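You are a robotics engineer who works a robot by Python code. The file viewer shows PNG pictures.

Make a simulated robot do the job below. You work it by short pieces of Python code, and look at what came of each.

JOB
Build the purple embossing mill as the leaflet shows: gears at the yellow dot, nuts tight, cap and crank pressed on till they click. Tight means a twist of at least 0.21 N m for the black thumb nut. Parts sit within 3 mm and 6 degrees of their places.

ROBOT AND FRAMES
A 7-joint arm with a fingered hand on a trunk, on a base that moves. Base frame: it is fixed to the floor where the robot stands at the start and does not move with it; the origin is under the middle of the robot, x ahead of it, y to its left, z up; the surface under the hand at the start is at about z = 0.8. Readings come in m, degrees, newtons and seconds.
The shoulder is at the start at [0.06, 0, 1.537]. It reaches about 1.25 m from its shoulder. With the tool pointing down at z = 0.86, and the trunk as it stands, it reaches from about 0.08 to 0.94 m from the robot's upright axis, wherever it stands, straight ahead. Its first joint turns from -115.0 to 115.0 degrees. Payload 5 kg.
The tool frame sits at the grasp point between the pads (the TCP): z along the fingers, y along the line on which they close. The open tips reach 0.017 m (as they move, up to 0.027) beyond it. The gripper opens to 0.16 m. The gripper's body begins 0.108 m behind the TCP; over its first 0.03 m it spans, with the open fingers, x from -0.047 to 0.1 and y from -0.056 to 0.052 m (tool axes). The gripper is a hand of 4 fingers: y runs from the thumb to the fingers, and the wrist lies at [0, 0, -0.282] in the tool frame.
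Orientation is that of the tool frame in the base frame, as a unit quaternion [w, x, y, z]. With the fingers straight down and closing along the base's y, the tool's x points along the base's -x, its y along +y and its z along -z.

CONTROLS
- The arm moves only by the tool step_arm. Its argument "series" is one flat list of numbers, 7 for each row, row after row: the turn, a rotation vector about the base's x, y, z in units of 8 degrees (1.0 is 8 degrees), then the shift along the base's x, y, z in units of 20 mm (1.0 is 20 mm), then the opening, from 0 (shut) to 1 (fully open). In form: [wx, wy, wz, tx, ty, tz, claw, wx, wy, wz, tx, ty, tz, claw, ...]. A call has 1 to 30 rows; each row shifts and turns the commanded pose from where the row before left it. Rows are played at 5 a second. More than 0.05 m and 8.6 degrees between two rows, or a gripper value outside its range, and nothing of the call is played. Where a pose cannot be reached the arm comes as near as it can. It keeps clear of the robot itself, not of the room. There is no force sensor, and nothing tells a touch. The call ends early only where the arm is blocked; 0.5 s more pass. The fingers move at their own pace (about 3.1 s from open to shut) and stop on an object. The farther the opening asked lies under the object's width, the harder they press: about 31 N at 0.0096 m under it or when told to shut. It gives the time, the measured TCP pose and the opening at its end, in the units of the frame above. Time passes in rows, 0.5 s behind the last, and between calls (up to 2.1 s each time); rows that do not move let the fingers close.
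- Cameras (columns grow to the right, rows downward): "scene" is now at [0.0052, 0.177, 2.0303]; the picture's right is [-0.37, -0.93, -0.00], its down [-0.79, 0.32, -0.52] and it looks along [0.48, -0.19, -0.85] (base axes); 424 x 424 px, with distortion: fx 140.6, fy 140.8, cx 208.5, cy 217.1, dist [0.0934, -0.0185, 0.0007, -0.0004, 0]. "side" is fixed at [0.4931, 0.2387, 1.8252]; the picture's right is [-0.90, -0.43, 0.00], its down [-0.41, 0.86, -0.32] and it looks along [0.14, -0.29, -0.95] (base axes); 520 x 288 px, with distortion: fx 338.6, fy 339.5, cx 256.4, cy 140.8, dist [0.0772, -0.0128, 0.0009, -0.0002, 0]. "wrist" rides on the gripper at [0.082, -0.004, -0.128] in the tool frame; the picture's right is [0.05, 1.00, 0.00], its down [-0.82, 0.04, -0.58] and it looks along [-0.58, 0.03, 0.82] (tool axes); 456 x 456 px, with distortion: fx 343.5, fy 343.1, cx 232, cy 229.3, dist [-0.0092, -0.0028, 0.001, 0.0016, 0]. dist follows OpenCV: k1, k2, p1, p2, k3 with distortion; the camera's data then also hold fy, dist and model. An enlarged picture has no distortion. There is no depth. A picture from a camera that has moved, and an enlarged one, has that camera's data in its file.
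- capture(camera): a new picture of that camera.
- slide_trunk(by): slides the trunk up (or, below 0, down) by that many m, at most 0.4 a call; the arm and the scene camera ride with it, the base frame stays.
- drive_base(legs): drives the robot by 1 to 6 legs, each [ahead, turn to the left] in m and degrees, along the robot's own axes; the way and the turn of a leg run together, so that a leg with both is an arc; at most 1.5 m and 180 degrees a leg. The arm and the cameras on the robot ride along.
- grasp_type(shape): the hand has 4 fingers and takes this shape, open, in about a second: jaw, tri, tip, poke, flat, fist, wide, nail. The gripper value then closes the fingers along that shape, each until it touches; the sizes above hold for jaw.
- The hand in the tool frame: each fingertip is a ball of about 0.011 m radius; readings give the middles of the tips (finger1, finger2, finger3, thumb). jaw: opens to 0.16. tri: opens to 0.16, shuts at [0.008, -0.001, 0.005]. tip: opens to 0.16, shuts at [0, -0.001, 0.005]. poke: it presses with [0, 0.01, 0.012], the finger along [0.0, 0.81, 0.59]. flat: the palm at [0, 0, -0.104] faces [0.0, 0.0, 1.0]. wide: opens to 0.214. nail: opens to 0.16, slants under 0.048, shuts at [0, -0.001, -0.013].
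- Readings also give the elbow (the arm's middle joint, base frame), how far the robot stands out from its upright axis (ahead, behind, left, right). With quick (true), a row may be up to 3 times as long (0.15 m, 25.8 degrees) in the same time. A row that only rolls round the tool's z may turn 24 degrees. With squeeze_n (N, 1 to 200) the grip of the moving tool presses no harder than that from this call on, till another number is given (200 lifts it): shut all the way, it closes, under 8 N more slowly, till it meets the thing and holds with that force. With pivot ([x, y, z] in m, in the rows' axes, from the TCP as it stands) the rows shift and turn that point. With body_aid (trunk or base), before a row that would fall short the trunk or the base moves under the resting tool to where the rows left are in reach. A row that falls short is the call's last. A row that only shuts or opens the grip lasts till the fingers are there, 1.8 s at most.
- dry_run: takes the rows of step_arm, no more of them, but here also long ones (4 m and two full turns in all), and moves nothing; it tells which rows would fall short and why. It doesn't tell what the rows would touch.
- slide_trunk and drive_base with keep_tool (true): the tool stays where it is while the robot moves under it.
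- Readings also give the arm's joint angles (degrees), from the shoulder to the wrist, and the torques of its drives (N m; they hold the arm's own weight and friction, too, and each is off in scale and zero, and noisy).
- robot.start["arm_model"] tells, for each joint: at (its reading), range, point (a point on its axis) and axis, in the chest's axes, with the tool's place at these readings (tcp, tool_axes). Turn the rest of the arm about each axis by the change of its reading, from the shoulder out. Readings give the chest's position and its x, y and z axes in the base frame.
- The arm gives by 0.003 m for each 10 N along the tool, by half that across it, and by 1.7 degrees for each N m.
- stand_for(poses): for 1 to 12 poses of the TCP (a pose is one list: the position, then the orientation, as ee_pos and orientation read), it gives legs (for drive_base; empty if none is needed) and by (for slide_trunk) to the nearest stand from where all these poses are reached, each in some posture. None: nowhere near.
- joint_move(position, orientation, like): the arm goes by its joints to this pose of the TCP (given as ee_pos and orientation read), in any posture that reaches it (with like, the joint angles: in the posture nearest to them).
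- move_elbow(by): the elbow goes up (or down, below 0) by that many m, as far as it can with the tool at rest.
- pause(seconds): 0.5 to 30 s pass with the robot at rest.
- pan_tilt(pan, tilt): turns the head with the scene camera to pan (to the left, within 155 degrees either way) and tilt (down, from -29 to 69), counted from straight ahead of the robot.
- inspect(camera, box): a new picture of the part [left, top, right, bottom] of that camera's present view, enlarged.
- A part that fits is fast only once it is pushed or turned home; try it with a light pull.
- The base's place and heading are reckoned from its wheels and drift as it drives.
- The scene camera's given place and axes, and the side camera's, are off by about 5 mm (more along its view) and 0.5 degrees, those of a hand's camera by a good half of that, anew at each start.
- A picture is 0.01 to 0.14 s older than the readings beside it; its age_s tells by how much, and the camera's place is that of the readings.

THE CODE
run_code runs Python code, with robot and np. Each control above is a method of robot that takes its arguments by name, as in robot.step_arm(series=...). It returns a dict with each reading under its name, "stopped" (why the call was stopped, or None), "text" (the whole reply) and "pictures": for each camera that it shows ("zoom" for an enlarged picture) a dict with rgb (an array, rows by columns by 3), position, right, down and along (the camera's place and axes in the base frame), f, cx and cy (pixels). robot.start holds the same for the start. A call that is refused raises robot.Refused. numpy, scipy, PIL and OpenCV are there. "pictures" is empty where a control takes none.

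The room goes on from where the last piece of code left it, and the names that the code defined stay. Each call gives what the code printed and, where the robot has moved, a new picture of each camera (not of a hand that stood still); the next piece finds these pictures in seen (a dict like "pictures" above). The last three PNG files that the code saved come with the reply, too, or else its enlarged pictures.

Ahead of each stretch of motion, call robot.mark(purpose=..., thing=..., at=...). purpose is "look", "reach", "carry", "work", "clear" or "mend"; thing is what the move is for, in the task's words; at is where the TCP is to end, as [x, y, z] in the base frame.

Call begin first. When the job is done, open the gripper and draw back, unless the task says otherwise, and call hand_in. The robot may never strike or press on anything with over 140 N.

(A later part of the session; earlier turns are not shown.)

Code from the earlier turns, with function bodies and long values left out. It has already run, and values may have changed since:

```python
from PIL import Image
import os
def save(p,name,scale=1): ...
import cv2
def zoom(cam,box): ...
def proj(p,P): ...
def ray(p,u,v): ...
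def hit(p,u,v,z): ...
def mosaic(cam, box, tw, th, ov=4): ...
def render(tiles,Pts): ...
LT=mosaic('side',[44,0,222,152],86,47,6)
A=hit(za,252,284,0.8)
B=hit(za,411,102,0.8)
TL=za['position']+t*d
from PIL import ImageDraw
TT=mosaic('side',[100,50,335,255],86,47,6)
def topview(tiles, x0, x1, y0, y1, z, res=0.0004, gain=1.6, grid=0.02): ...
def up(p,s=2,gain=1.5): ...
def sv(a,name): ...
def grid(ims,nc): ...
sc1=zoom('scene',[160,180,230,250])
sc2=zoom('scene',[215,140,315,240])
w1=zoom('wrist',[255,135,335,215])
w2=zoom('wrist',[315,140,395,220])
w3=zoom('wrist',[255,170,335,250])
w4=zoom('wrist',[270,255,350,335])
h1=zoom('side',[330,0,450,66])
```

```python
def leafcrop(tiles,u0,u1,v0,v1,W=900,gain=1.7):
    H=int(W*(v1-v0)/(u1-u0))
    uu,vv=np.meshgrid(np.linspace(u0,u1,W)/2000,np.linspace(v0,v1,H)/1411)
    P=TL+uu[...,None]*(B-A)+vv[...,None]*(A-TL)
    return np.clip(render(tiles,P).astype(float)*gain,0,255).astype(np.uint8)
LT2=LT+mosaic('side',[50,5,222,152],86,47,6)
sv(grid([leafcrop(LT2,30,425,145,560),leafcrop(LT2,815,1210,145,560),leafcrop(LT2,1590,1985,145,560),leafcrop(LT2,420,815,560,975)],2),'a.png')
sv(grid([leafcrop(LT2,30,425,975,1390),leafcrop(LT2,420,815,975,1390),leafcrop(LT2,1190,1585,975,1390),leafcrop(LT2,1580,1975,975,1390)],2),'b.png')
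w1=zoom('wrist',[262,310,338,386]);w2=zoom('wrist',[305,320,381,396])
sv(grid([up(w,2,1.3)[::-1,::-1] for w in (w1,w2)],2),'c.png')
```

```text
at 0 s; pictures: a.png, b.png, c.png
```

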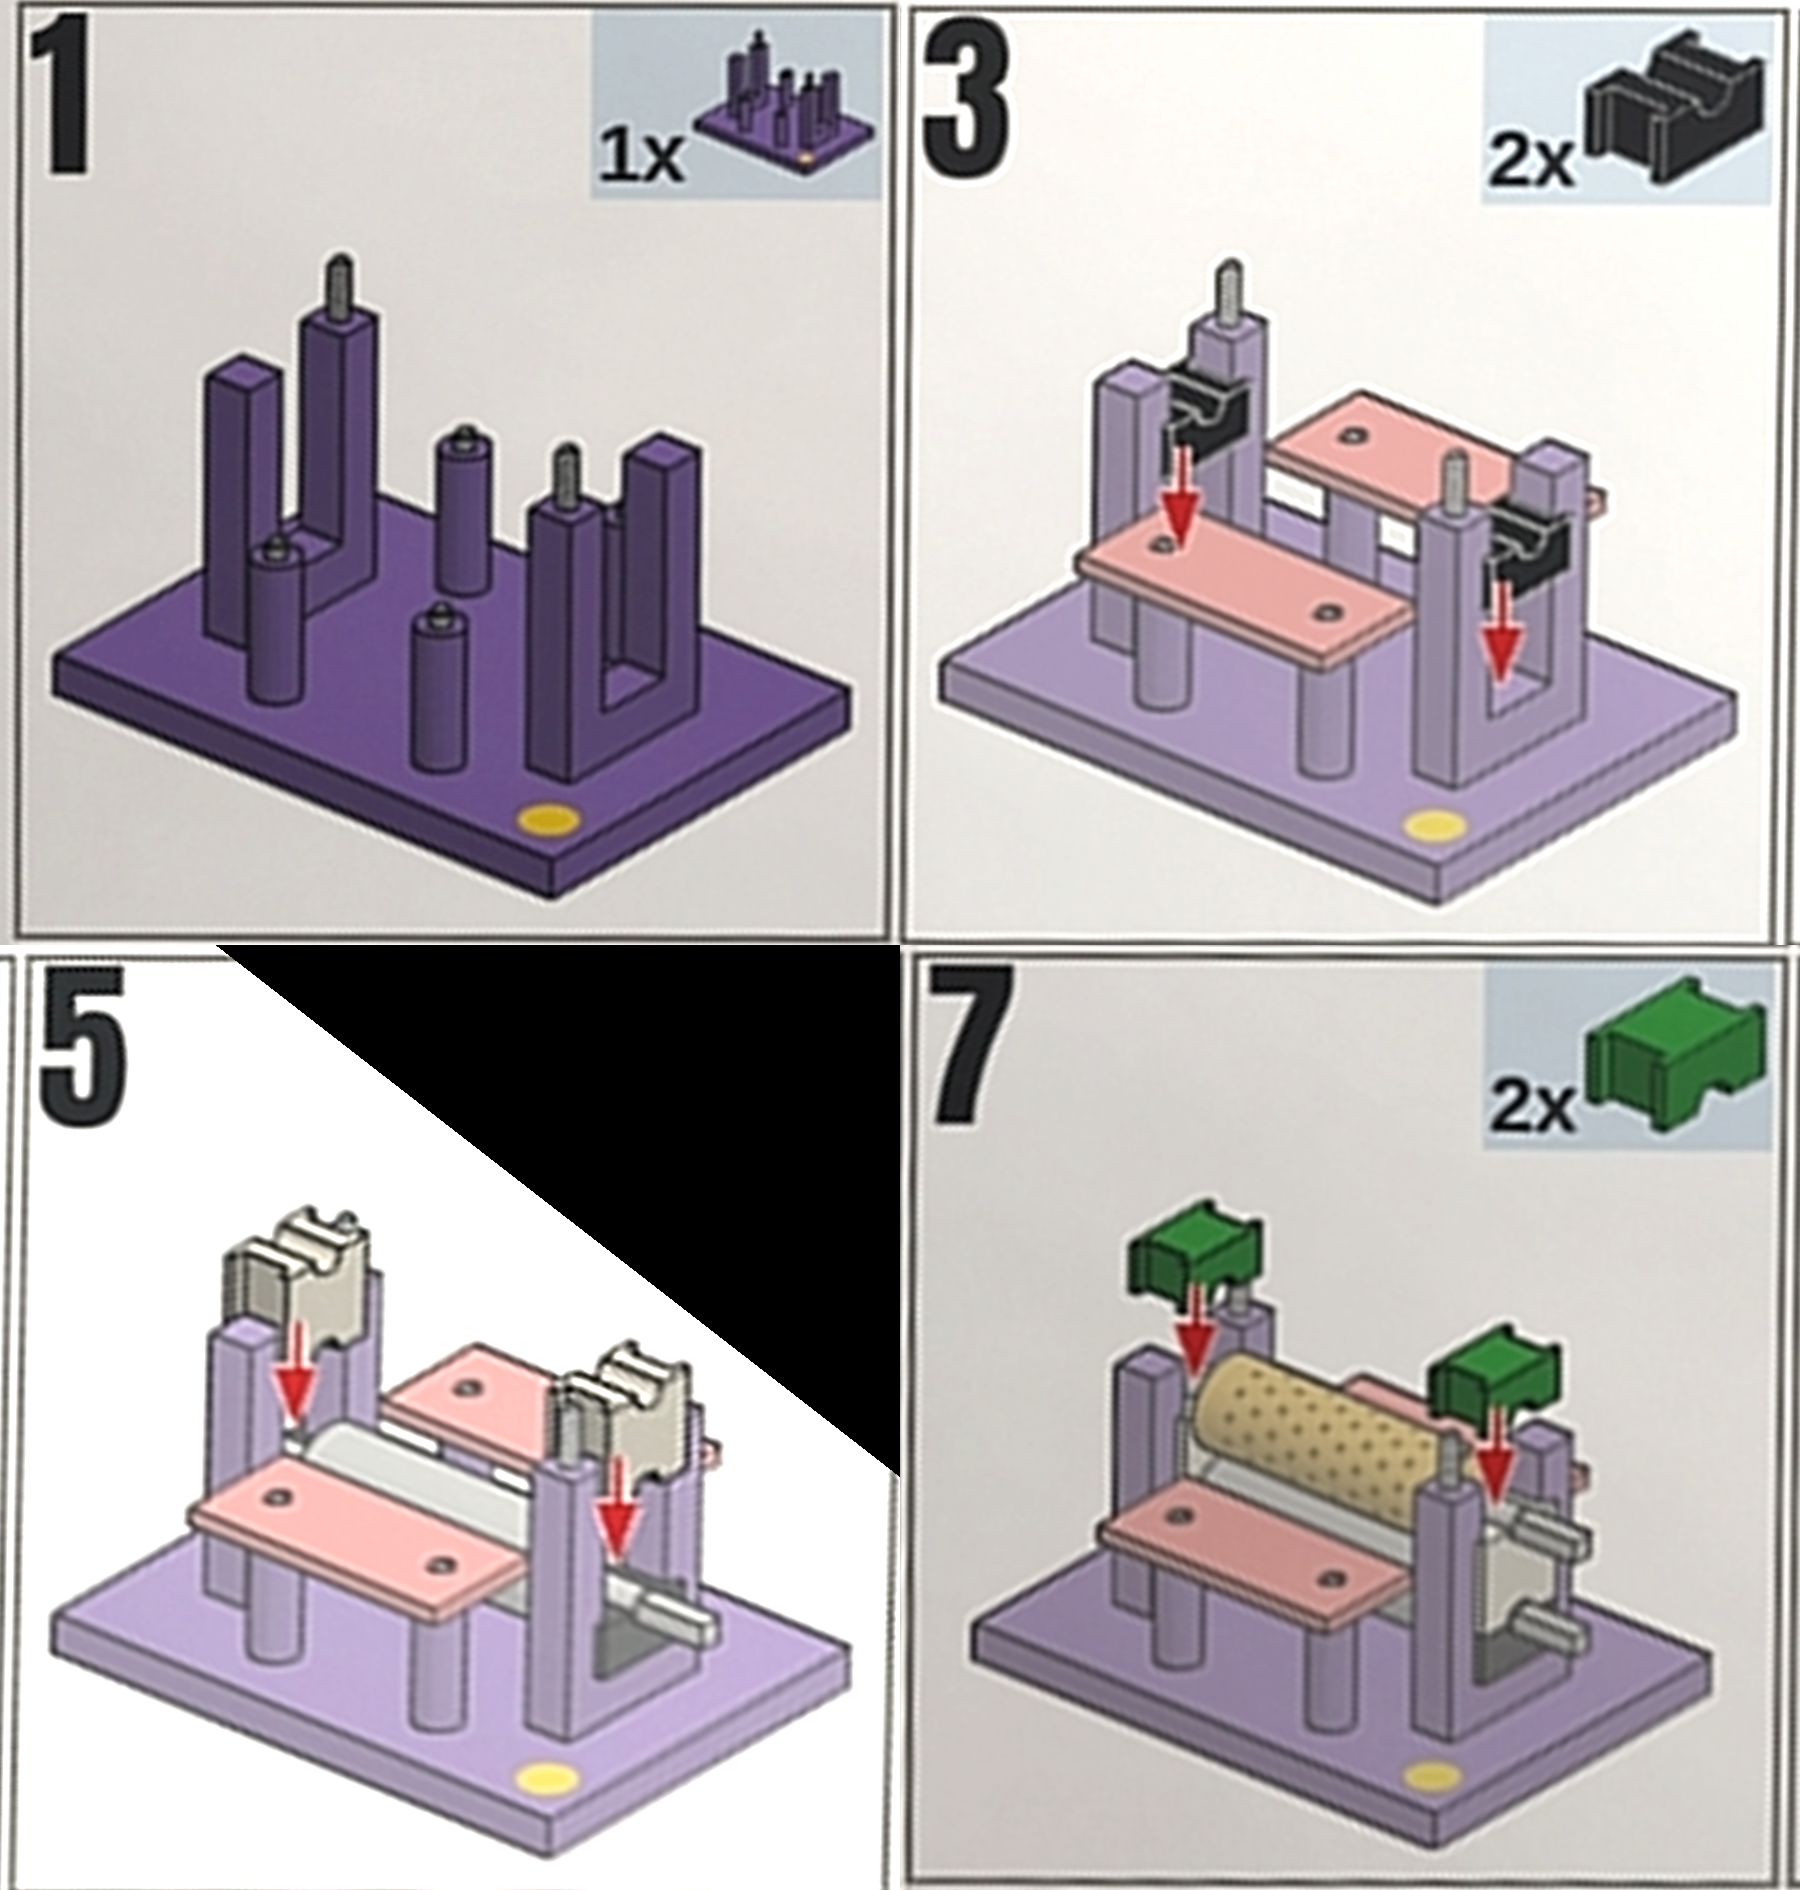

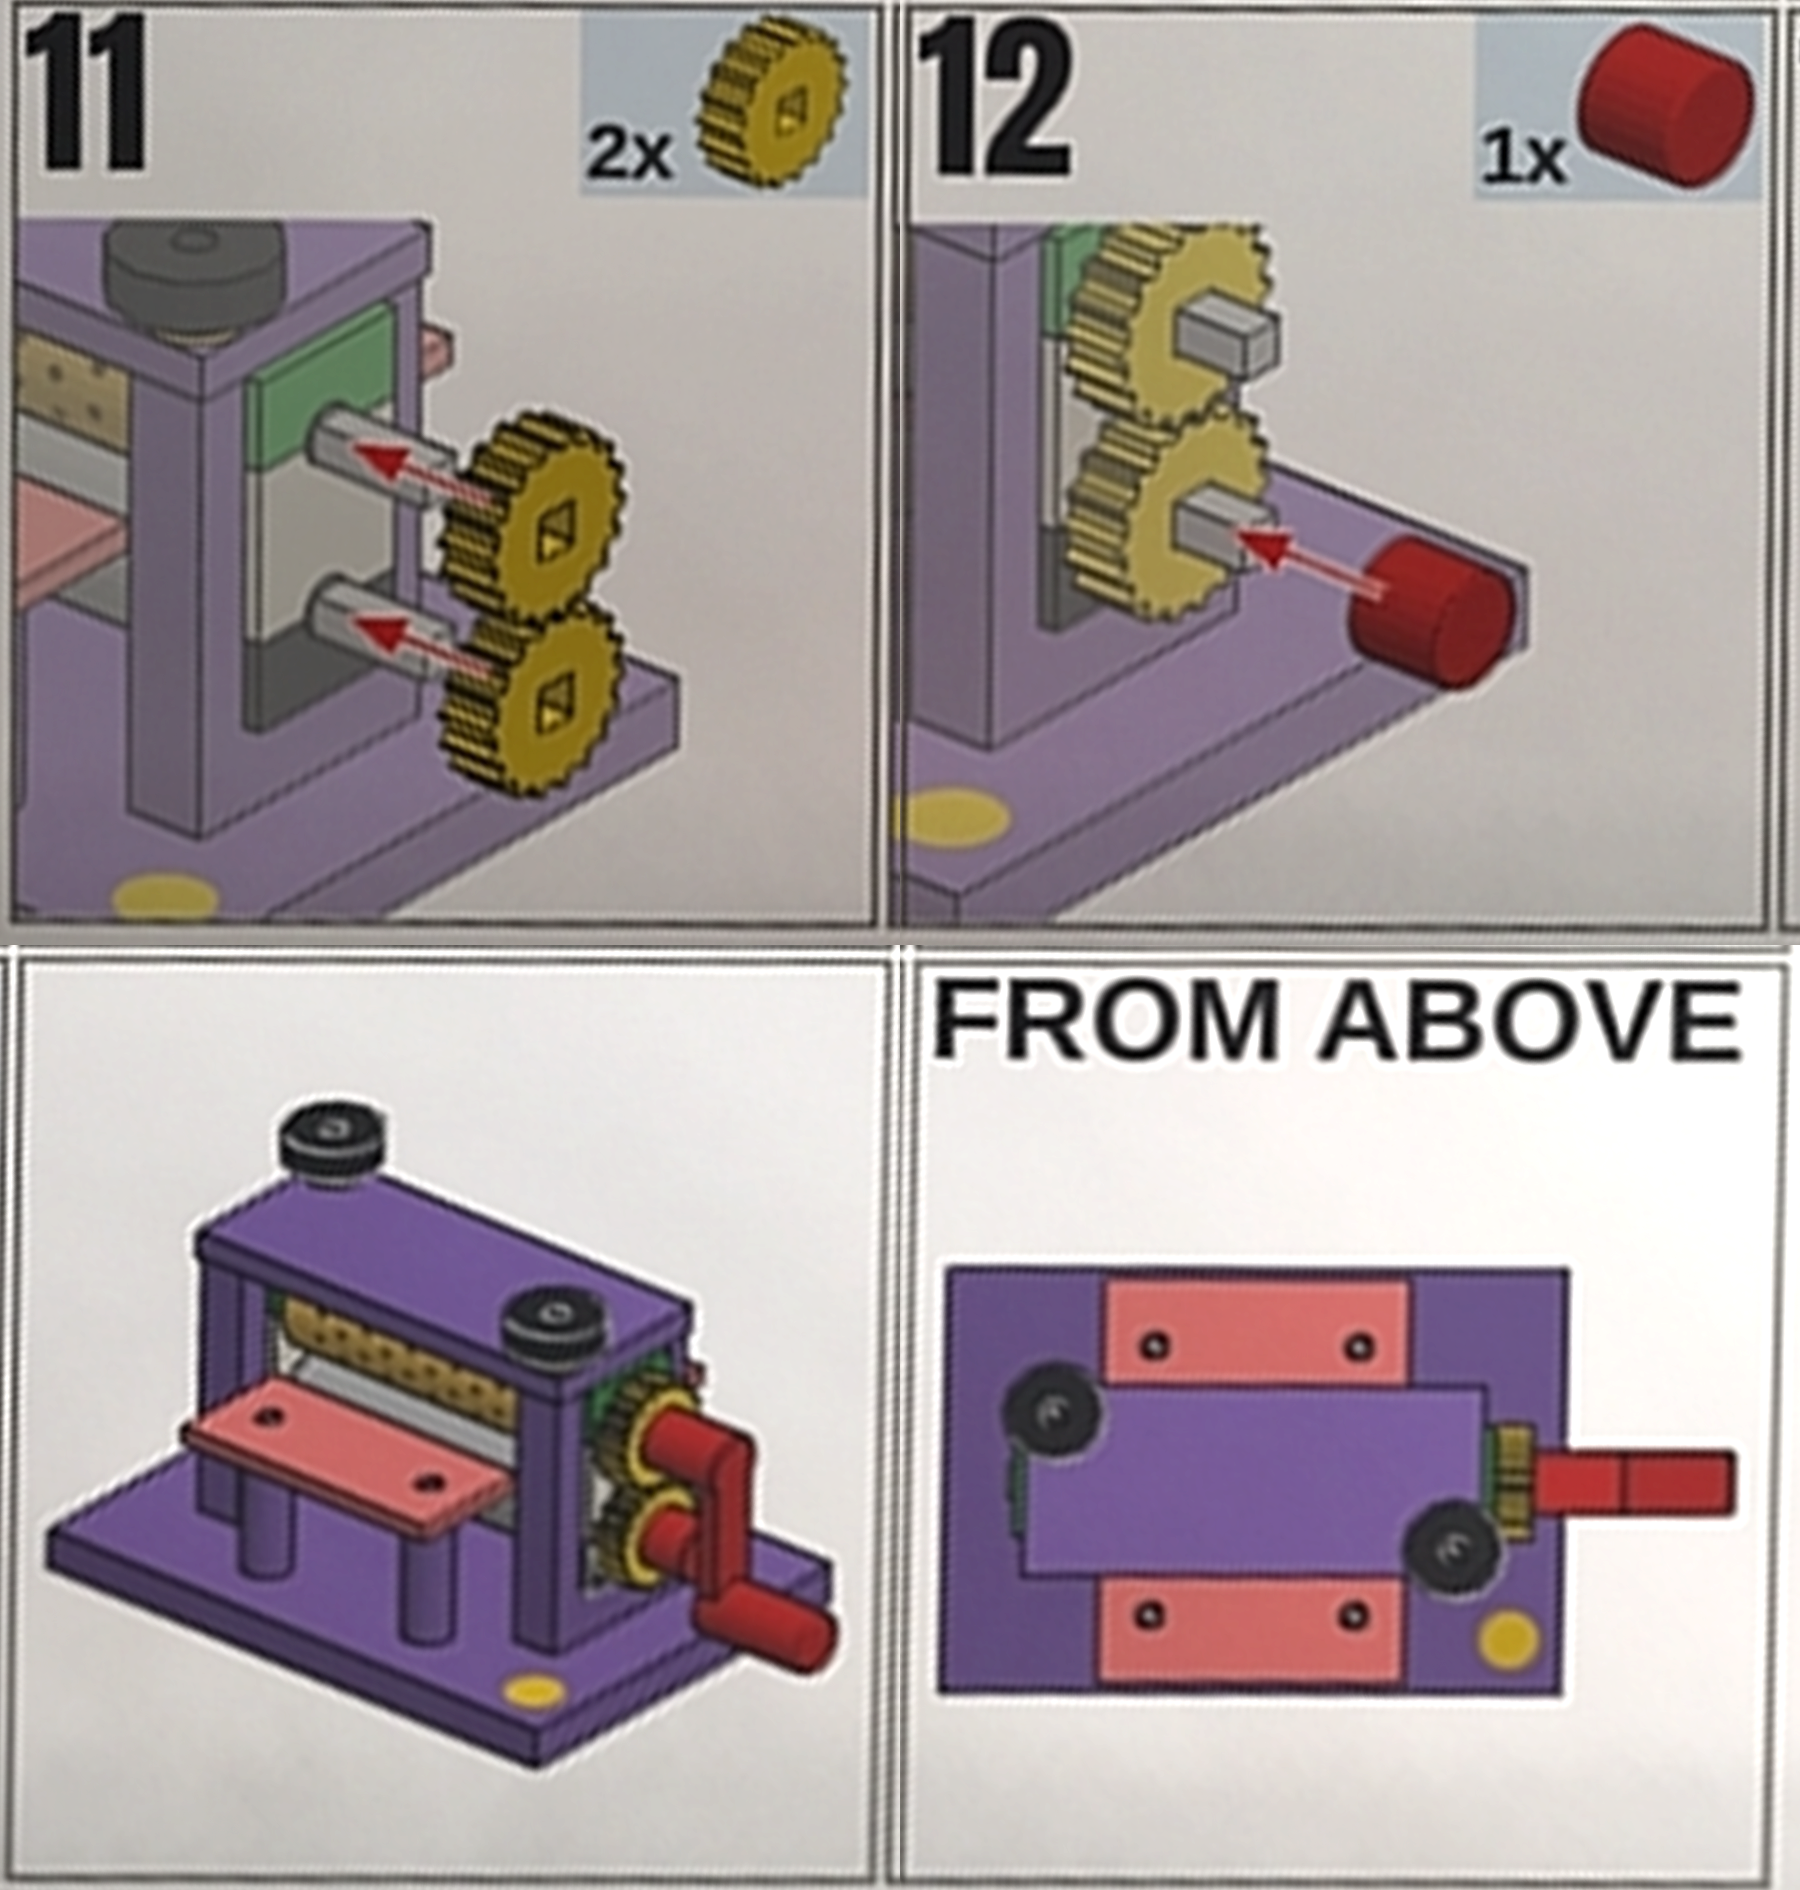

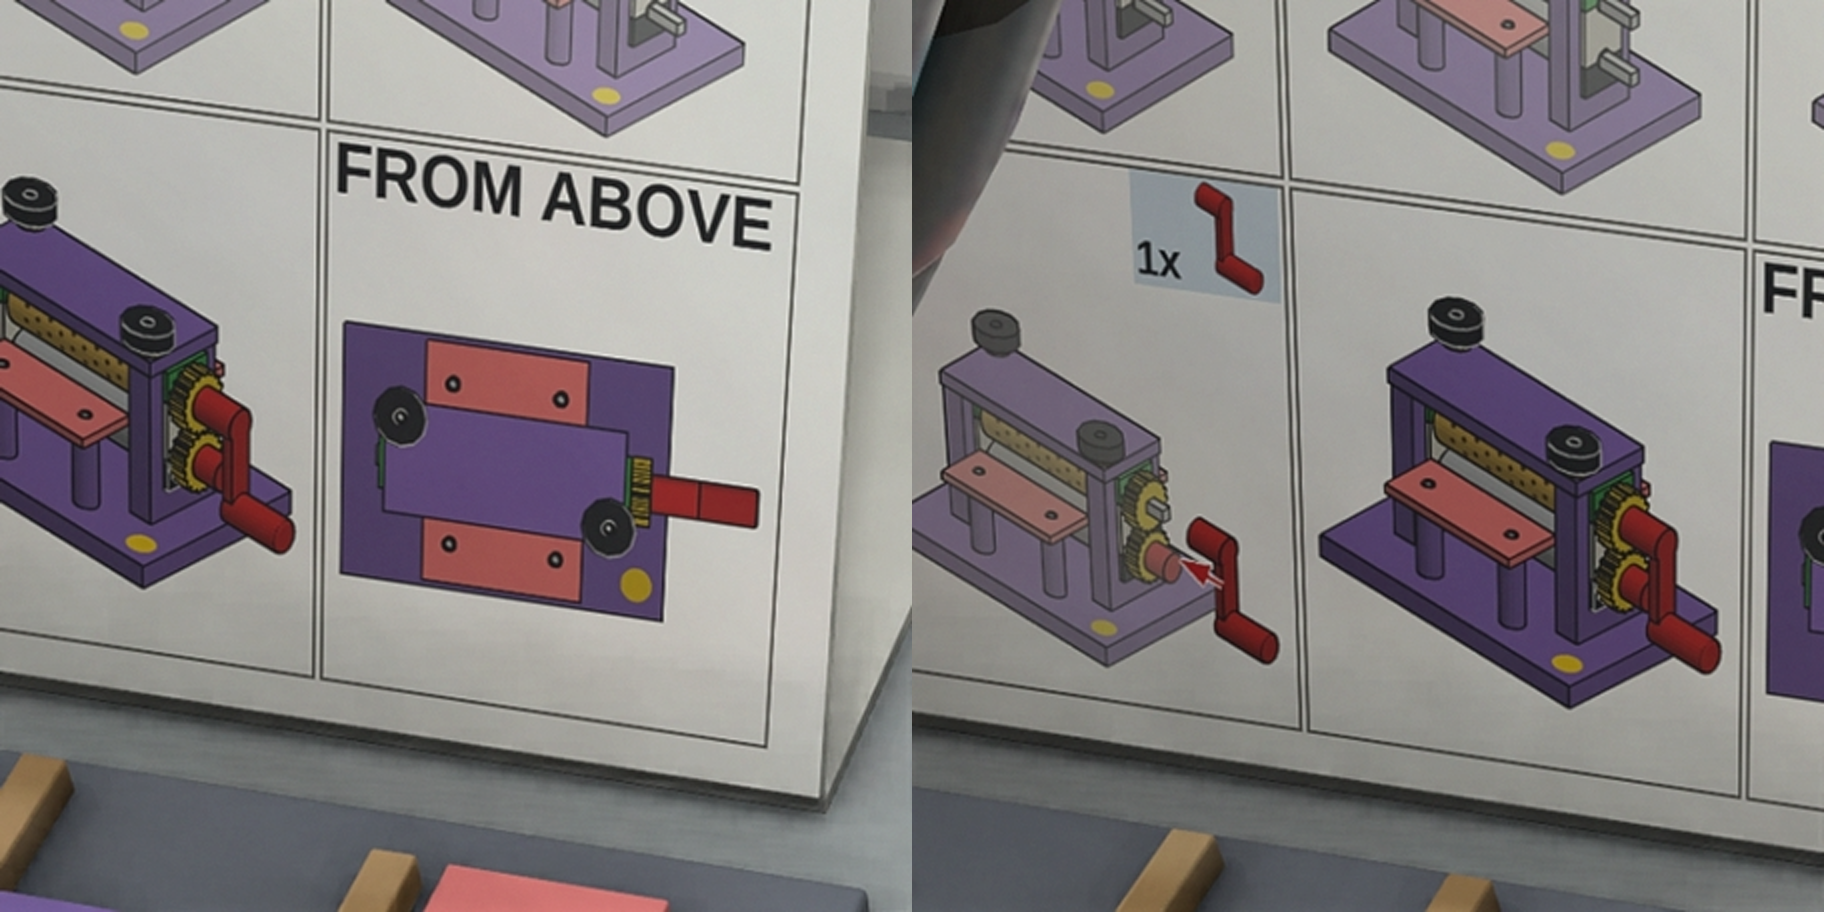

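```python
import time
from scipy.spatial.transform import Rotation as Rot, Slerp
from scipy.optimize import least_squares
def q2R(q): return Rot.from_quat([q[1],q[2],q[3],q[0]]).as_matrix()
def R2q(R):
    x,y,z,w=Rot.from_matrix(R).as_quat(); return [float(w),float(x),float(y),float(z)]
def Rz(d): return Rot.from_euler('z',d,degrees=True).as_matrix()
def Rv(ax,d): ax=np.array(ax,float); return Rot.from_rotvec(ax/np.linalg.norm(ax)*np.radians(d)).as_matrix()
RD=np.diag([-1.,1,-1])
def Rdown(yaw): return Rz(yaw)@RD
print({k:robot.start[k] for k in ['ee_pos','orientation','grip_width','fingertips']})
poses=[[0.94,0.18,0.83]+R2q(Rdown(-100)),[0.9,0.02,0.82]+R2q(Rdown(-100)),[0.83,-0.25,0.82]+R2q(Rdown(-10)),[0.62,0.12,0.82]+R2q(Rdown(-10)),[0.55,-0.31,0.82]+R2q(Rdown(-100)),
 [0.68,-0.08,0.845]+R2q(Rv([1,-0.18,0],55)@Rdown(-100))]
print(robot.stand_for(poses=poses)['text'])
for p in poses: print(robot.stand_for(poses=[p])['text'])
w=robot.start['pictures']['wrist'];print({k:v for k,v in w.items() if k!='rgb'})
import multiprocessing; print(multiprocessing.cpu_count(), cv2.__version__)
```

```text
{'ee_pos': [0.4481, -0.3933, 1.1367], 'orientation': [-0.001, 0.001, 1.0, 0.001], 'grip_width': 0.1601, 'fingertips': [[0.03, 0.0895, 0.0074], [0.0004, 0.09, 0.0068], [-0.0308, 0.0904, 0.0076], [-0.0002, -0.0919, 0.004]]}
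legs: [[0.0, 26.6], [0.1677, 0.0], [0.0, -26.6]]
by: -0.2
legs: [[0.0, 26.6], [0.1677, 0.0], [0.0, -26.6]]
by: -0.2
legs: [[0.15, 0.0]]
by: -0.1
legs: [[0.15, 0.0]]
by: -0.1
legs: []
by: 0.0
legs: []
by: 0.0
legs: []
by: -0.2
{'position': array([ 0.3657, -0.3983,  1.2638]), 'right': array([-5.280e-02,  9.986e-01,  6.000e-04]), 'down': array([0.8152, 0.0426, 0.5775]), 'along': array([ 0.5767,  0.031 , -0.8163]), 'f': 343.5, 'cx': 232.0, 'cy': 229.3, 'fy': 343.1, 'dist': array([-0.0092, -0.0028,  0.001 ,  0.0016,  0.    ]), 'model': 'radial', 'age_s': 0.025}
2 4.12.0
at 0 s; pictures: scene, wrist, side
```

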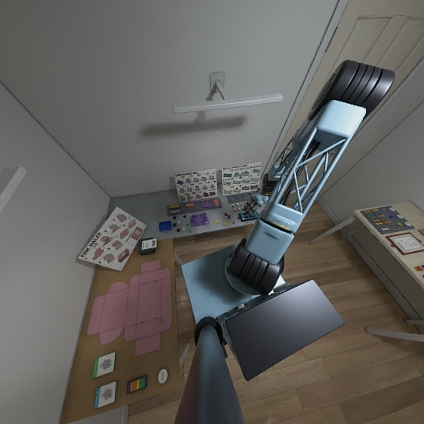

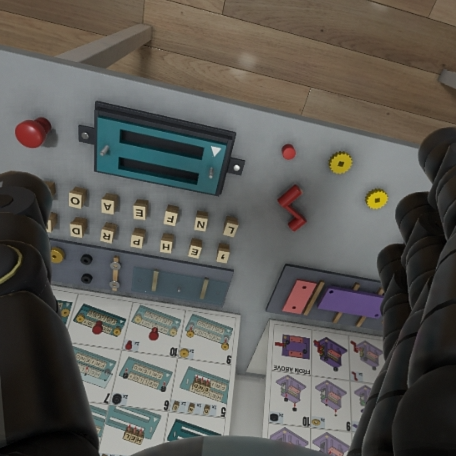

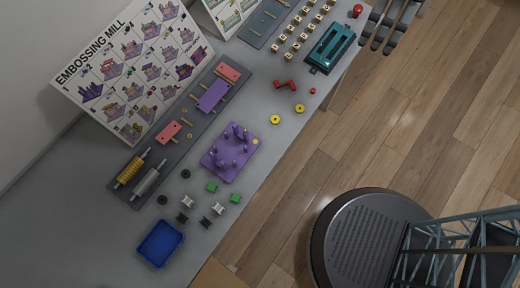

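```python
a=zoom('scene',[120,200,320,400]);b=zoom('side',[170,120,470,288])
sv(up(a,2.4,1.5),'a.png');sv(up(b,2,1.8),'b.png')
class St: pass
C=St(); C.p=np.array([0.4479,-0.394,1.1368]); C.R=RD.copy(); C.g=1.0
def row(p0,R0,p1,R1,g):
    w=Rot.from_matrix(R1@R0.T).as_rotvec(degrees=True)/8
    return list(w)+list((np.array(p1)-p0)/0.02)+[g]
for p,R in [([0.94,0.18,0.83],Rdown(-100)),([0.94,0.18,0.83],Rdown(80)),([0.9,0.02,0.82],Rdown(-100)),([0.9,0.02,0.82],Rdown(-10))]:
    print(robot.dry_run(series=[float(x) for x in row(C.p,C.R,p,R,1)])['text'])
am=robot.start['arm_model']
pts=np.array(am['point']);print(np.linalg.norm(pts[3]-pts[1]),np.linalg.norm(pts[5]-pts[3]))
```

```text
would fall short: row 1 (row 1: the arm is stretched; short by 0.035 m and 4.0 degrees; the last pose is in reach with the trunk moved by -0.1 m; with body_aid the robot looks for a place from which the rows are in reach)
fingertips at the last pose, as now bent (base frame): [[1.033, 0.194, 0.822], [1.028, 0.164, 0.822], [1.023, 0.135, 0.822], [0.849, 0.196, 0.825]]
would fall short: row 1 (row 1: the arm is stretched; short by 0.036 m and 3.0 degrees; the last pose is in reach with the trunk moved by -0.1 m; with body_aid the robot looks for a place from which the rows are in reach)
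fingertips at the last pose, as now bent (base frame): [[0.846, 0.166, 0.822], [0.851, 0.196, 0.822], [0.856, 0.225, 0.822], [1.03, 0.164, 0.825]]
every row is in reach
fingertips at the last pose, as now bent (base frame): [[0.993, 0.034, 0.812], [0.988, 0.004, 0.812], [0.983, -0.025, 0.812], [0.809, 0.036, 0.815]]
every row is in reach
fingertips at the last pose, as now bent (base frame): [[0.886, 0.114, 0.812], [0.915, 0.109, 0.812], [0.945, 0.103, 0.812], [0.884, -0.071, 0.815]]
0.5010573919223226 0.46274075895689154
at 0 s; pictures: scene, wrist, side, a.png, b.png
```

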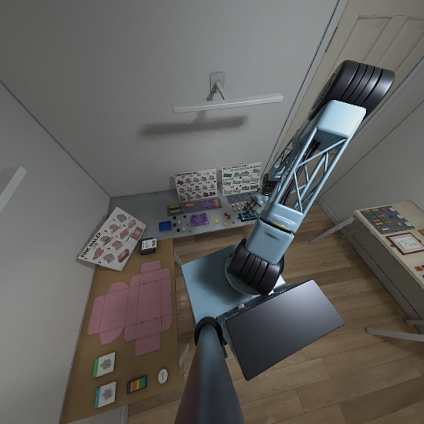

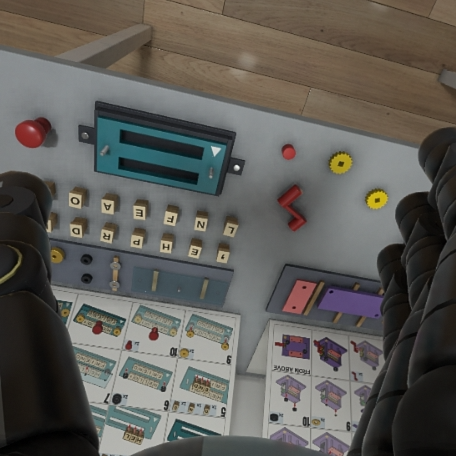

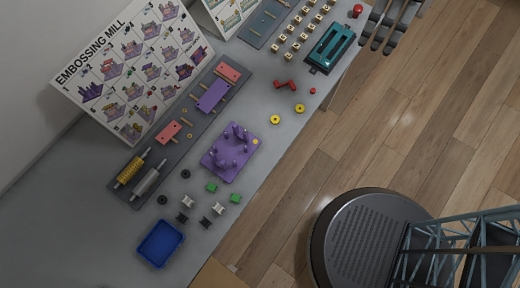

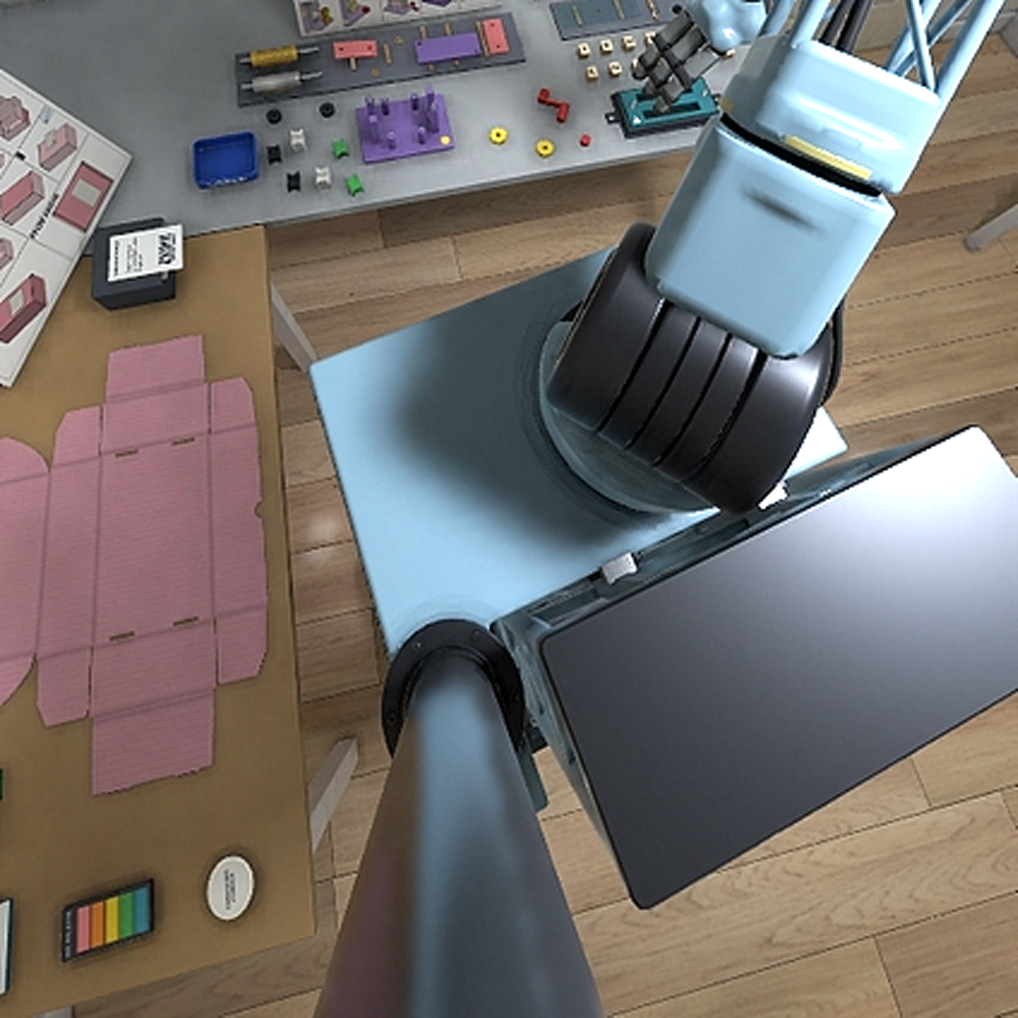

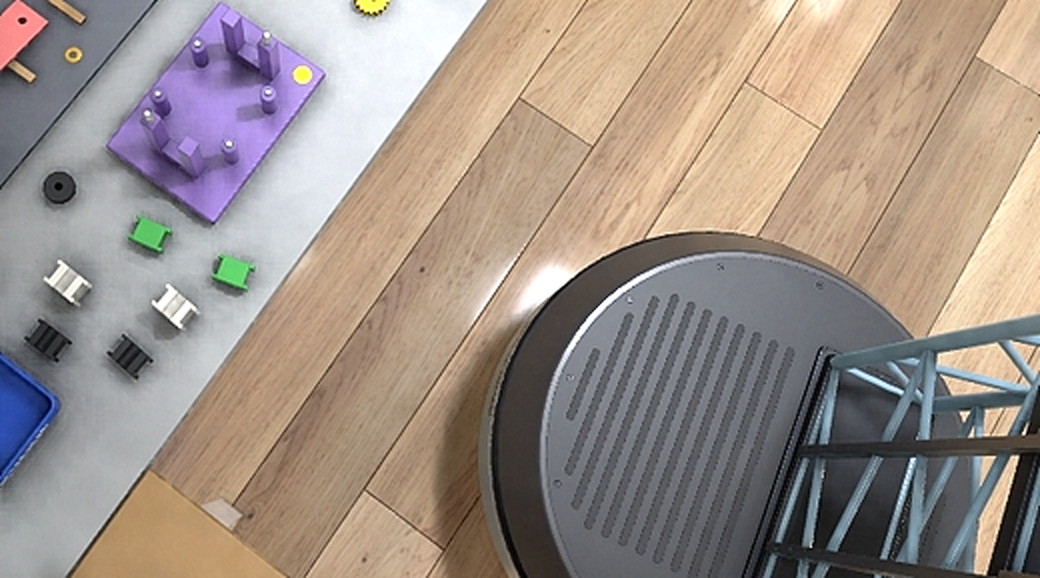

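```python
import pickle
SIZE={'wrist':(456,456),'side':(520,288),'scene':(424,424)}
BASE={k:robot.start['pictures'][k] for k in SIZE}
def orth(R):
    U,_,Vt=np.linalg.svd(R);return U@Vt
def camR(p): return orth(np.stack([p['right'],p['down'],p['along']],1))
LAST=[robot.start]
class Pic: pass
def big(cam,box=None,z=6,rep=1):
    """stitched undistorted picture of box of cam at zoom z"""
    W,H=SIZE[cam];b=BASE[cam]
    if box is None: box=[0,0,W,H]
    box=[max(0,box[0]),max(0,box[1]),min(W,box[2]),min(H,box[3])]
    tw,th=W/z,H/z
    def starts(a0,a1,t,M):
        if a1-a0<=t: return [min(max(0,(a0+a1-t)/2),M-t)]
        n=int(np.ceil((a1-a0-t)/(t*0.92)))+1
        return list(np.linspace(a0,a1-t,n))
    tiles=[zoom(cam,[x,y,min(W,x+tw),min(H,y+th)]) for y in starts(box[1],box[3],th,H) for x in starts(box[0],box[2],tw,W) for _ in range(rep)]
    f=b['f']*z
    lo=np.array([[(-t['cx'])/t['f'],(-t['cy'])/t['f']] for t in tiles]).min(0)
    hi=np.array([[(t['rgb'].shape[1]-1-t['cx'])/t['f'],(t['rgb'].shape[0]-1-t['cy'])/t['f']] for t in tiles]).max(0)
    w,h=np.ceil((hi-lo)*f).astype(int);cx,cy=-lo*f
    out=np.zeros((h,w,3),np.float32);wt=np.zeros((h,w),np.float32)
    for t in tiles:
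        s=t['f']/f
        M=np.array([[s,0,t['cx']-s*cx],[0,s,t['cy']-s*cy]])
        hh,ww,_=t['rgb'].shape
        m=np.minimum(np.minimum(np.arange(ww),np.arange(ww)[::-1])[None,:],np.minimum(np.arange(hh),np.arange(hh)[::-1])[:,None]).clip(0.01,15).astype(np.float32)
        fl=cv2.WARP_INVERSE_MAP
        mm=cv2.warpAffine(m,M,(w,h),flags=cv2.INTER_LINEAR|fl)
        out+=cv2.warpAffine(t['rgb'],M,(w,h),flags=cv2.INTER_CUBIC|fl,borderMode=cv2.BORDER_REPLICATE).astype(np.float32)*mm[...,None];wt+=mm
    P=Pic();P.rgb=(out/np.maximum(wt,1e-6)[...,None]).clip(0,255).astype(np.uint8)
    P.f,P.cx,P.cy=f,cx,cy;P.cam=cam;P.p0=np.array(tiles[0]['position']);P.R0=camR(tiles[0]);P.p=P.p0.copy();P.R=P.R0.copy()
    P.ee=np.array(LAST[0]['ee_pos']);P.eR=q2R(LAST[0]['orientation']);P.rd={k:v for k,v in LAST[0].items() if k not in('pictures','text')}
    return P
t0=time.time()
SIDE0=big('side',[44,0,400,280],6);print(time.time()-t0,SIDE0.rgb.shape)
W0=big('wrist',[40,60,400,456],4);print(time.time()-t0,W0.rgb.shape)
SC0=big('scene',[150,155,275,245],6);print(time.time()-t0,SC0.rgb.shape)
a=zoom('wrist',[200,200,276,276]);b=zoom('wrist',[200,200,276,276]);print(a['position'],b['position'],np.abs(a['rgb'].astype(int)-b['rgb']).mean(),a['f'],a['cx'],a['cy'])
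sv(up(W0.rgb,0.8,1.3),'a.png')
```

```text
40.417717933654785 (1659, 2102, 3)
54.980326414108276 (1600, 1451, 3)
57.75984477996826 (532, 740, 3)
[ 0.3657 -0.3983  1.2638] [ 0.3657 -0.3983  1.2638] 2.113103711398379 2057.7 192.1 175.8
at 0 s; pictures: a.png
```

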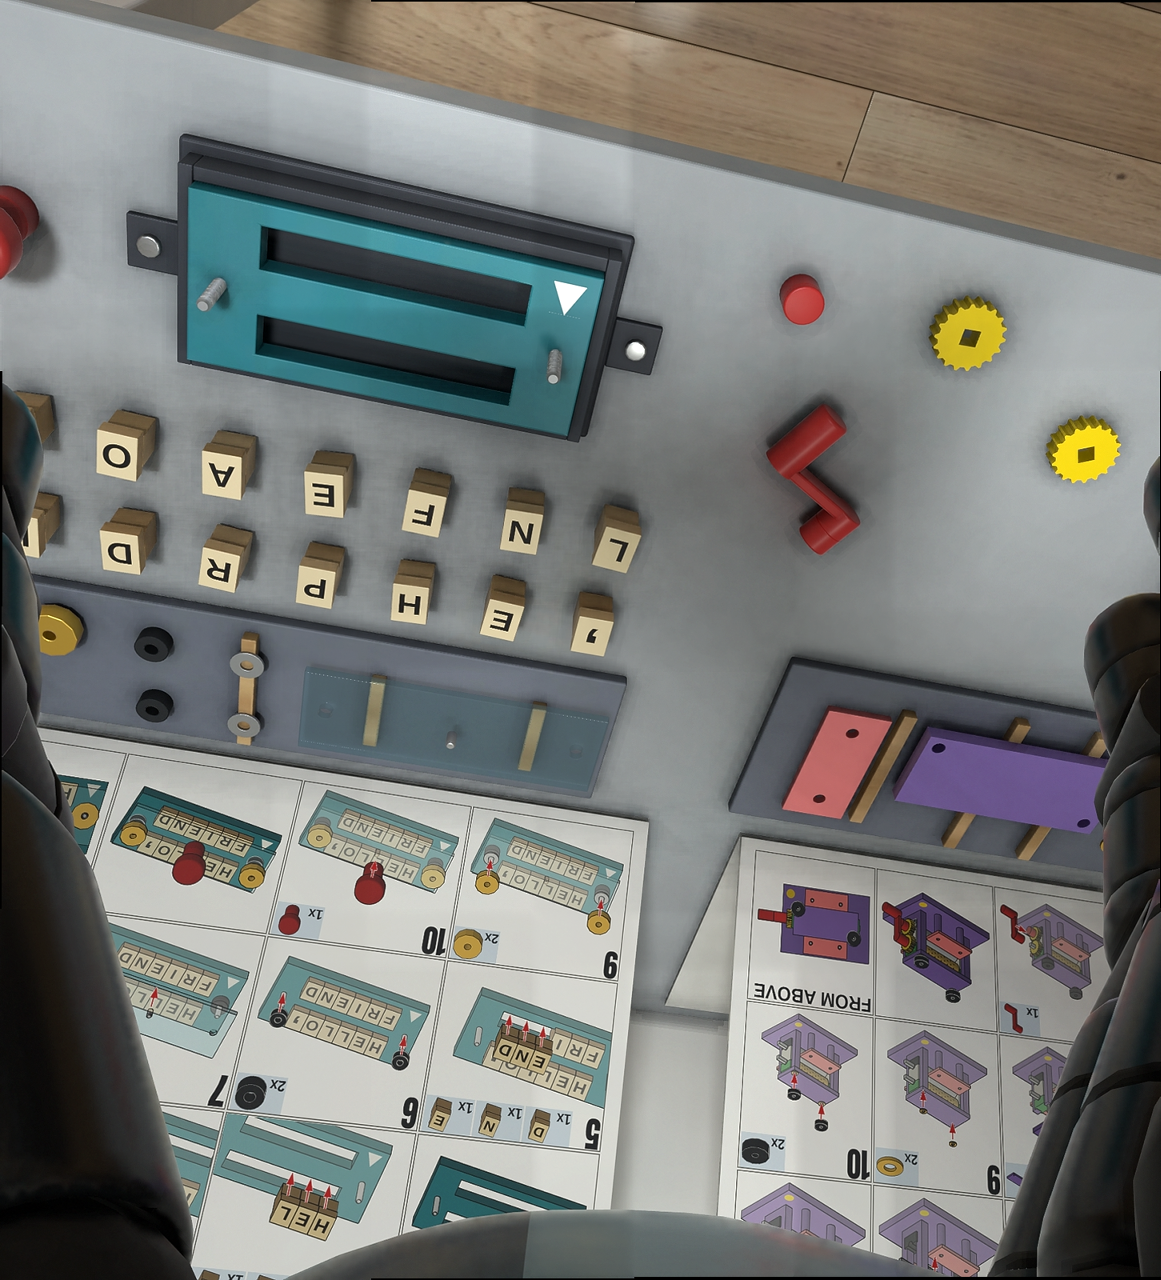

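```python
LOG=[]
def rec(r):
    LAST[0]=r;LOG.append({k:v for k,v in r.items() if k!='pictures'});return r
def show(r=None):
    r=r or LAST[0]
    e=np.array(r['ee_pos'])-C.p; dr=Rot.from_matrix(q2R(r['orientation'])@C.R.T).as_rotvec(degrees=True)
    print('t',r['t'],'stop',r['stopped'],'pos',r['ee_pos'],'err mm',np.round(e*1000,1),'rot err',np.round(dr,2),'grip',r['grip_width'])
    print(' tips',r['fingertips'],'\n q',r['joint angles'],'tau',r['joint torques'],'chest z',r['chest position'][2])
robot.mark(purpose='reach',thing='first pink plate',at=[0.895,0.027,0.83])
r=rec(robot.slide_trunk(by=-0.25,keep_tool=True));show()
r=rec(robot.grasp_type(shape='nail'));show();print(r['text'])
```

```text
t 4.4 stop None pos [0.4481, -0.3936, 1.1371] err mm [0.2 0.4 0.3] rot err [ 0.11  0.11 -0.11] grip 0.1601
 tips [[0.0295, 0.0905, 0.0062], [0.0001, 0.0898, 0.0064], [-0.0296, 0.0898, 0.0057], [-0.0002, -0.0919, 0.004]] 
 q [63.2, 22.1, 21.0, 118.2, -11.7, 41.7, -124.9] tau [0.11, -26.4, 3.09, -12.62, 0.0, 0.0, 0.14] chest z 1.2881
t 5.3 stop None pos [0.4481, -0.3935, 1.137] err mm [0.2 0.5 0.2] rot err [ 0.11  0.11 -0.11] grip 0.1601
 tips [[0.0295, 0.1218, -0.0119], [0.0001, 0.0898, 0.0064], [-0.0304, 0.1217, -0.012], [0.0001, -0.093, 0.0046]] 
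 q [63.2, 22.1, 21.0, 118.2, -11.7, 41.6, -124.8] tau [0.87, -26.73, 1.66, -12.07, 0.13, 0.07, 0.16] chest z 1.2881
t: 5.3
ee_pos: [0.4481, -0.3935, 1.137]
orientation: [-0.001, 0.001, 1.0, 0.001]
grip_width: 0.1601
shape: nail
fingertips: [[0.0295, 0.1218, -0.0119], [0.0001, 0.0898, 0.0064], [-0.0304, 0.1217, -0.012], [0.0001, -0.093, 0.0046]]
joint angles: [63.2, 22.1, 21.0, 118.2, -11.7, 41.6, -124.8]
joint torques: [0.87, -26.73, 1.66, -12.07, 0.13, 0.07, 0.16]
elbow: [0.1754, -0.1953, 1.7373]
trunk travel left (down, up): [-0.642, 0.348]
robot x, y, heading: [-0.0005, 0.0027, -0.2]
stands out: [0.517, 0.31, 0.35, 0.503]
chest position: [-0.0004, -0.0004, 1.2881]
chest axes: [[1.0, 0.0, 0.0], [0.0, 1.0, 0.0001], [0.0, -0.0001, 1.0]]
head pan, tilt: [-21.7, 58.7]
at 5 s; pictures: scene, wrist, side
```

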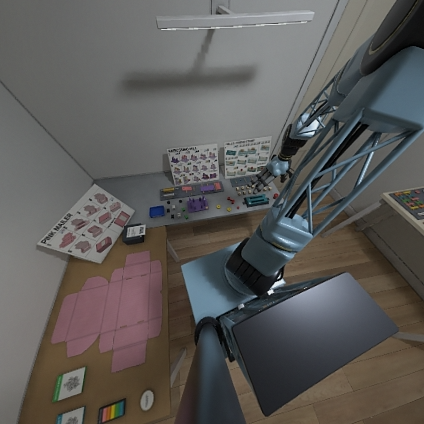

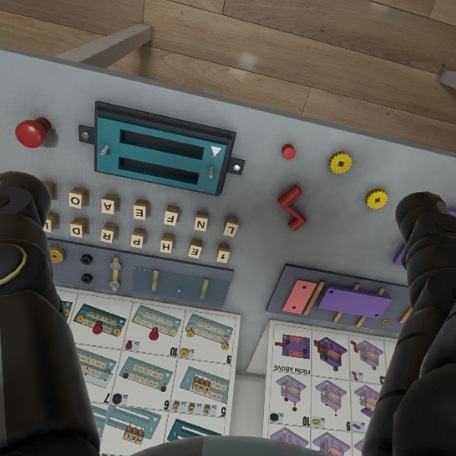

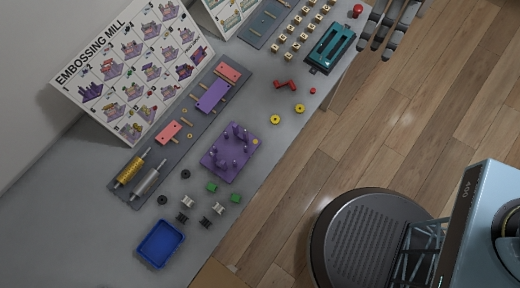

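```python
SC1=big('scene',[150,140,275,225],6)
from scipy.ndimage import gaussian_filter1d
def plan(wps,v=0.04,w=7.0,smooth=0.6,start=None,ease=True):
    """wps: list of (p,R,g); returns list of poses per row"""
    p0,R0,g0=start or (C.p,C.R,C.g)
    Ps=[np.array(p0,float)];Rs=[R0];Gs=[g0];S=[0]
    for wp in wps:
        p,R,g=wp[:3];vv=wp[3] if len(wp)>3 else v
        p=Ps[-1] if p is None else np.array(p,float);R=Rs[-1] if R is None else R;g=Gs[-1] if g is None else g
        d=max(np.linalg.norm(p-Ps[-1])/vv,np.degrees(Rot.from_matrix(R@Rs[-1].T).magnitude())/w,1e-3)
        Ps.append(p);Rs.append(R);Gs.append(g);S.append(S[-1]+d)
    S=np.array(S);n=max(1,int(np.ceil(S[-1])))
    pad=1 if (ease and smooth>0 and n>1) else 0
    K=20;tt=np.arange(-(pad+3)*K,(n+pad+3)*K+1)/K
    ss=np.clip(tt/n,0,1)*S[-1]
    P=np.stack([np.interp(ss,S,np.array(Ps)[:,i]) for i in range(3)],1);G=np.interp(ss,S,Gs)
    Q=Slerp(S,Rot.from_matrix(np.array(Rs)))(np.clip(ss,0,S[-1])).as_quat()
    for i in range(1,len(Q)):
        if Q[i]@Q[i-1]<0:Q[i]*=-1
    if pad:
        P=gaussian_filter1d(P,smooth*K,axis=0,mode='nearest');Q=gaussian_filter1d(Q,smooth*K,axis=0,mode='nearest')
    ts=np.arange(1,n+1+pad)-(0.5 if pad else 0)
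    idx=[int(round((t-tt[0])*K)) for t in ts]
    out=[(P[i],Rot.from_quat(Q[i]).as_matrix(),float(G[i])) for i in idx]
    if pad: out.append((Ps[-1],Rs[-1],Gs[-1]))
    else: out[-1]=(Ps[-1],Rs[-1],Gs[-1])
    return out
def series(poses,start=None):
    p,R=start or (C.p,C.R);s=[]
    for q,Q,g in poses:
        s+=row(p,R,q,Q,min(1,max(0,g)));p,R=q,Q
    return [float(x) for x in s]
def play(poses,quiet=False,**kw):
    for i in range(0,len(poses),30):
        ch=poses[i:i+30]
        r=rec(robot.step_arm(series=series(ch),**kw))
        C.p,C.R,C.g=np.array(ch[-1][0]),ch[-1][1],ch[-1][2]
        if r['stopped']:
            print('STOPPED',r['text']);break
    if not quiet: show()
    return r
def dry(poses):
    p=(C.p,C.R)
    k=max(1,int(np.ceil(len(poses)/30)));ps=poses[::-1][::k][::-1]
    print(len(poses),'rows:',robot.dry_run(series=series(ps))['text'].split('\n')[0])
def go(wps,v=0.04,w=7.0,smooth=0.6,quiet=False,ease=True,**kw): return play(plan(wps,v,w,smooth,ease=ease),quiet,**kw)
dry(plan([([0.66,-0.10,1.05],Rdown(50),0.8),([0.89,0.027,0.88],Rdown(75),0.3),([0.89,0.027,0.82],Rdown(75),0.3),([0.85,0.027,0.95],Rdown(78),0.3),([0.73,0,0.95],Rdown(80),0.3),([0.73,0,0.87],Rdown(80),0.3)]))
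go([([0.66,-0.10,1.05],Rdown(50),0.8)])
```

```text
30 rows: every row is in reach
t 8.2 stop None pos [0.6581, -0.1022, 1.0489] err mm [-1.9 -2.2 -1.1] rot err [-0.1  -0.05 -0.2 ] grip 0.1271
 tips [[0.0306, 0.1155, -0.0062], [-0.0003, 0.0749, 0.0069], [-0.0295, 0.1161, -0.0071], [-0.0003, -0.0762, 0.004]] 
 q [33.0, 36.5, 29.9, 112.1, -28.6, 38.8, -124.9] tau [0.8, -32.16, 4.89, -10.62, 0.13, 0.05, 0.23] chest z 1.2881
at 8 s; pictures: scene, wrist, side, 151_zoom.png, 152_zoom.png, 153_zoom.png
```

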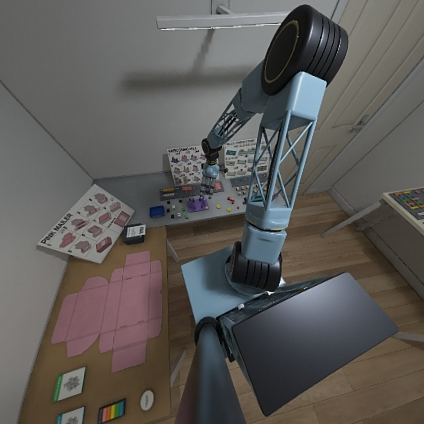

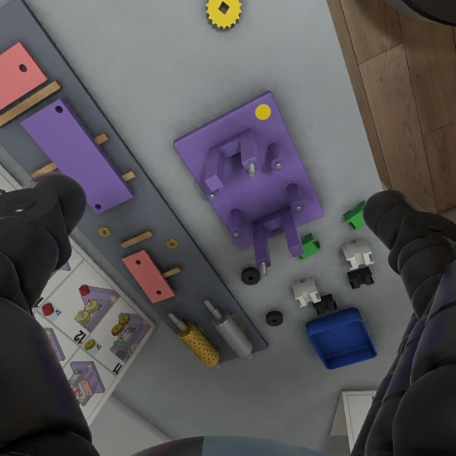

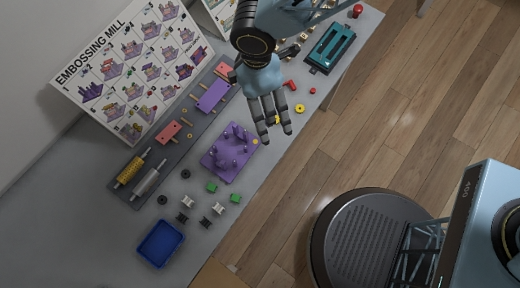

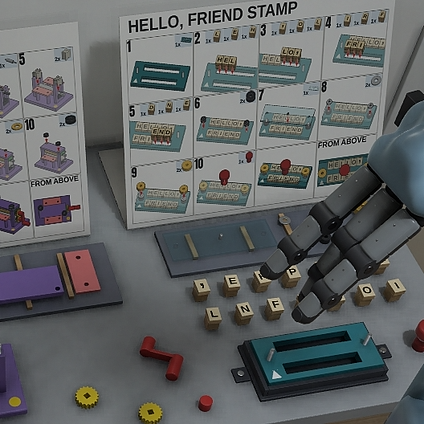

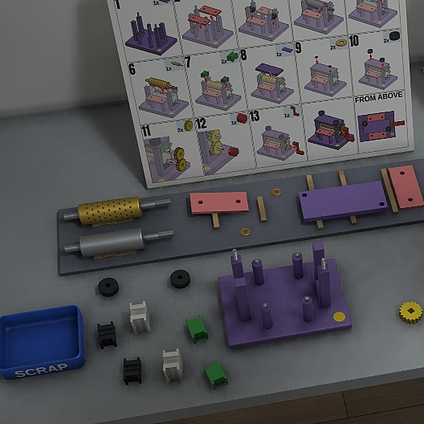

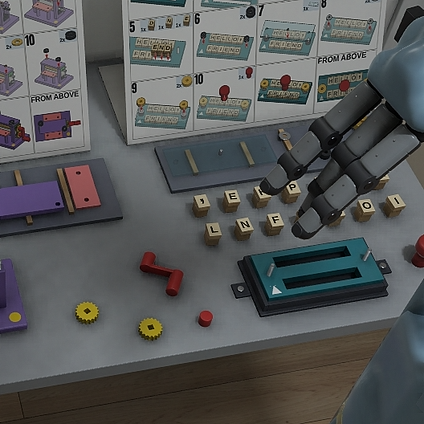

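```python
r=robot.capture(camera='wrist');print(r['text']);print(r.keys())
W1=big('wrist',[0,0,400,440],5)
print(W1.p0, LAST[0]['pictures']['wrist']['position'] if 'wrist' in LAST[0]['pictures'] else None, seen['wrist']['position'])
SD1=big('side',[215,20,310,150],6)
sv(up(W1.rgb,0.9,1.4),'a.png');sv(up(SD1.rgb,1.3,1.7),'b.png')
print(W1.rgb.shape)
```

```text
taken
dict_keys(['stopped', 'text', 'taken', 'pictures'])
[ 0.6087 -0.1673  1.1771] None [ 0.6087 -0.1673  1.1771]
(2232, 2026, 3)
at 8 s; pictures: b.png
```

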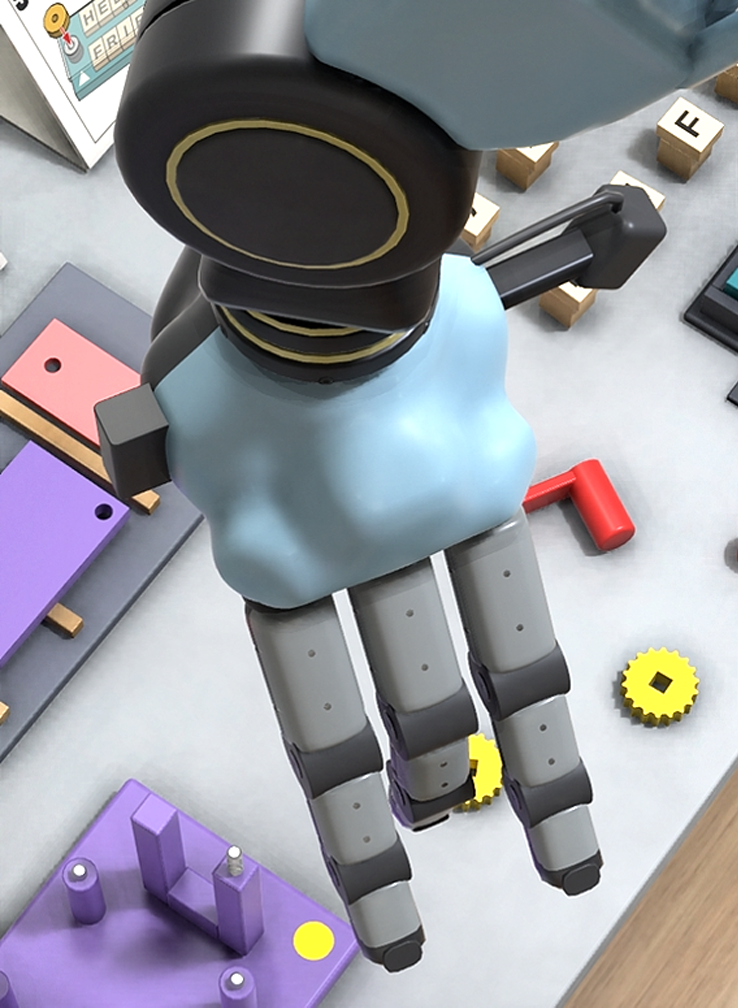

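```python
print(os.path.getsize('a.png'))
sv(up(W1.rgb[250:1950,0:1950],0.75,1.4),'a.png');print(os.path.getsize('a.png'))
```

```text
4267175
2345635
at 8 s; pictures: a.png
```

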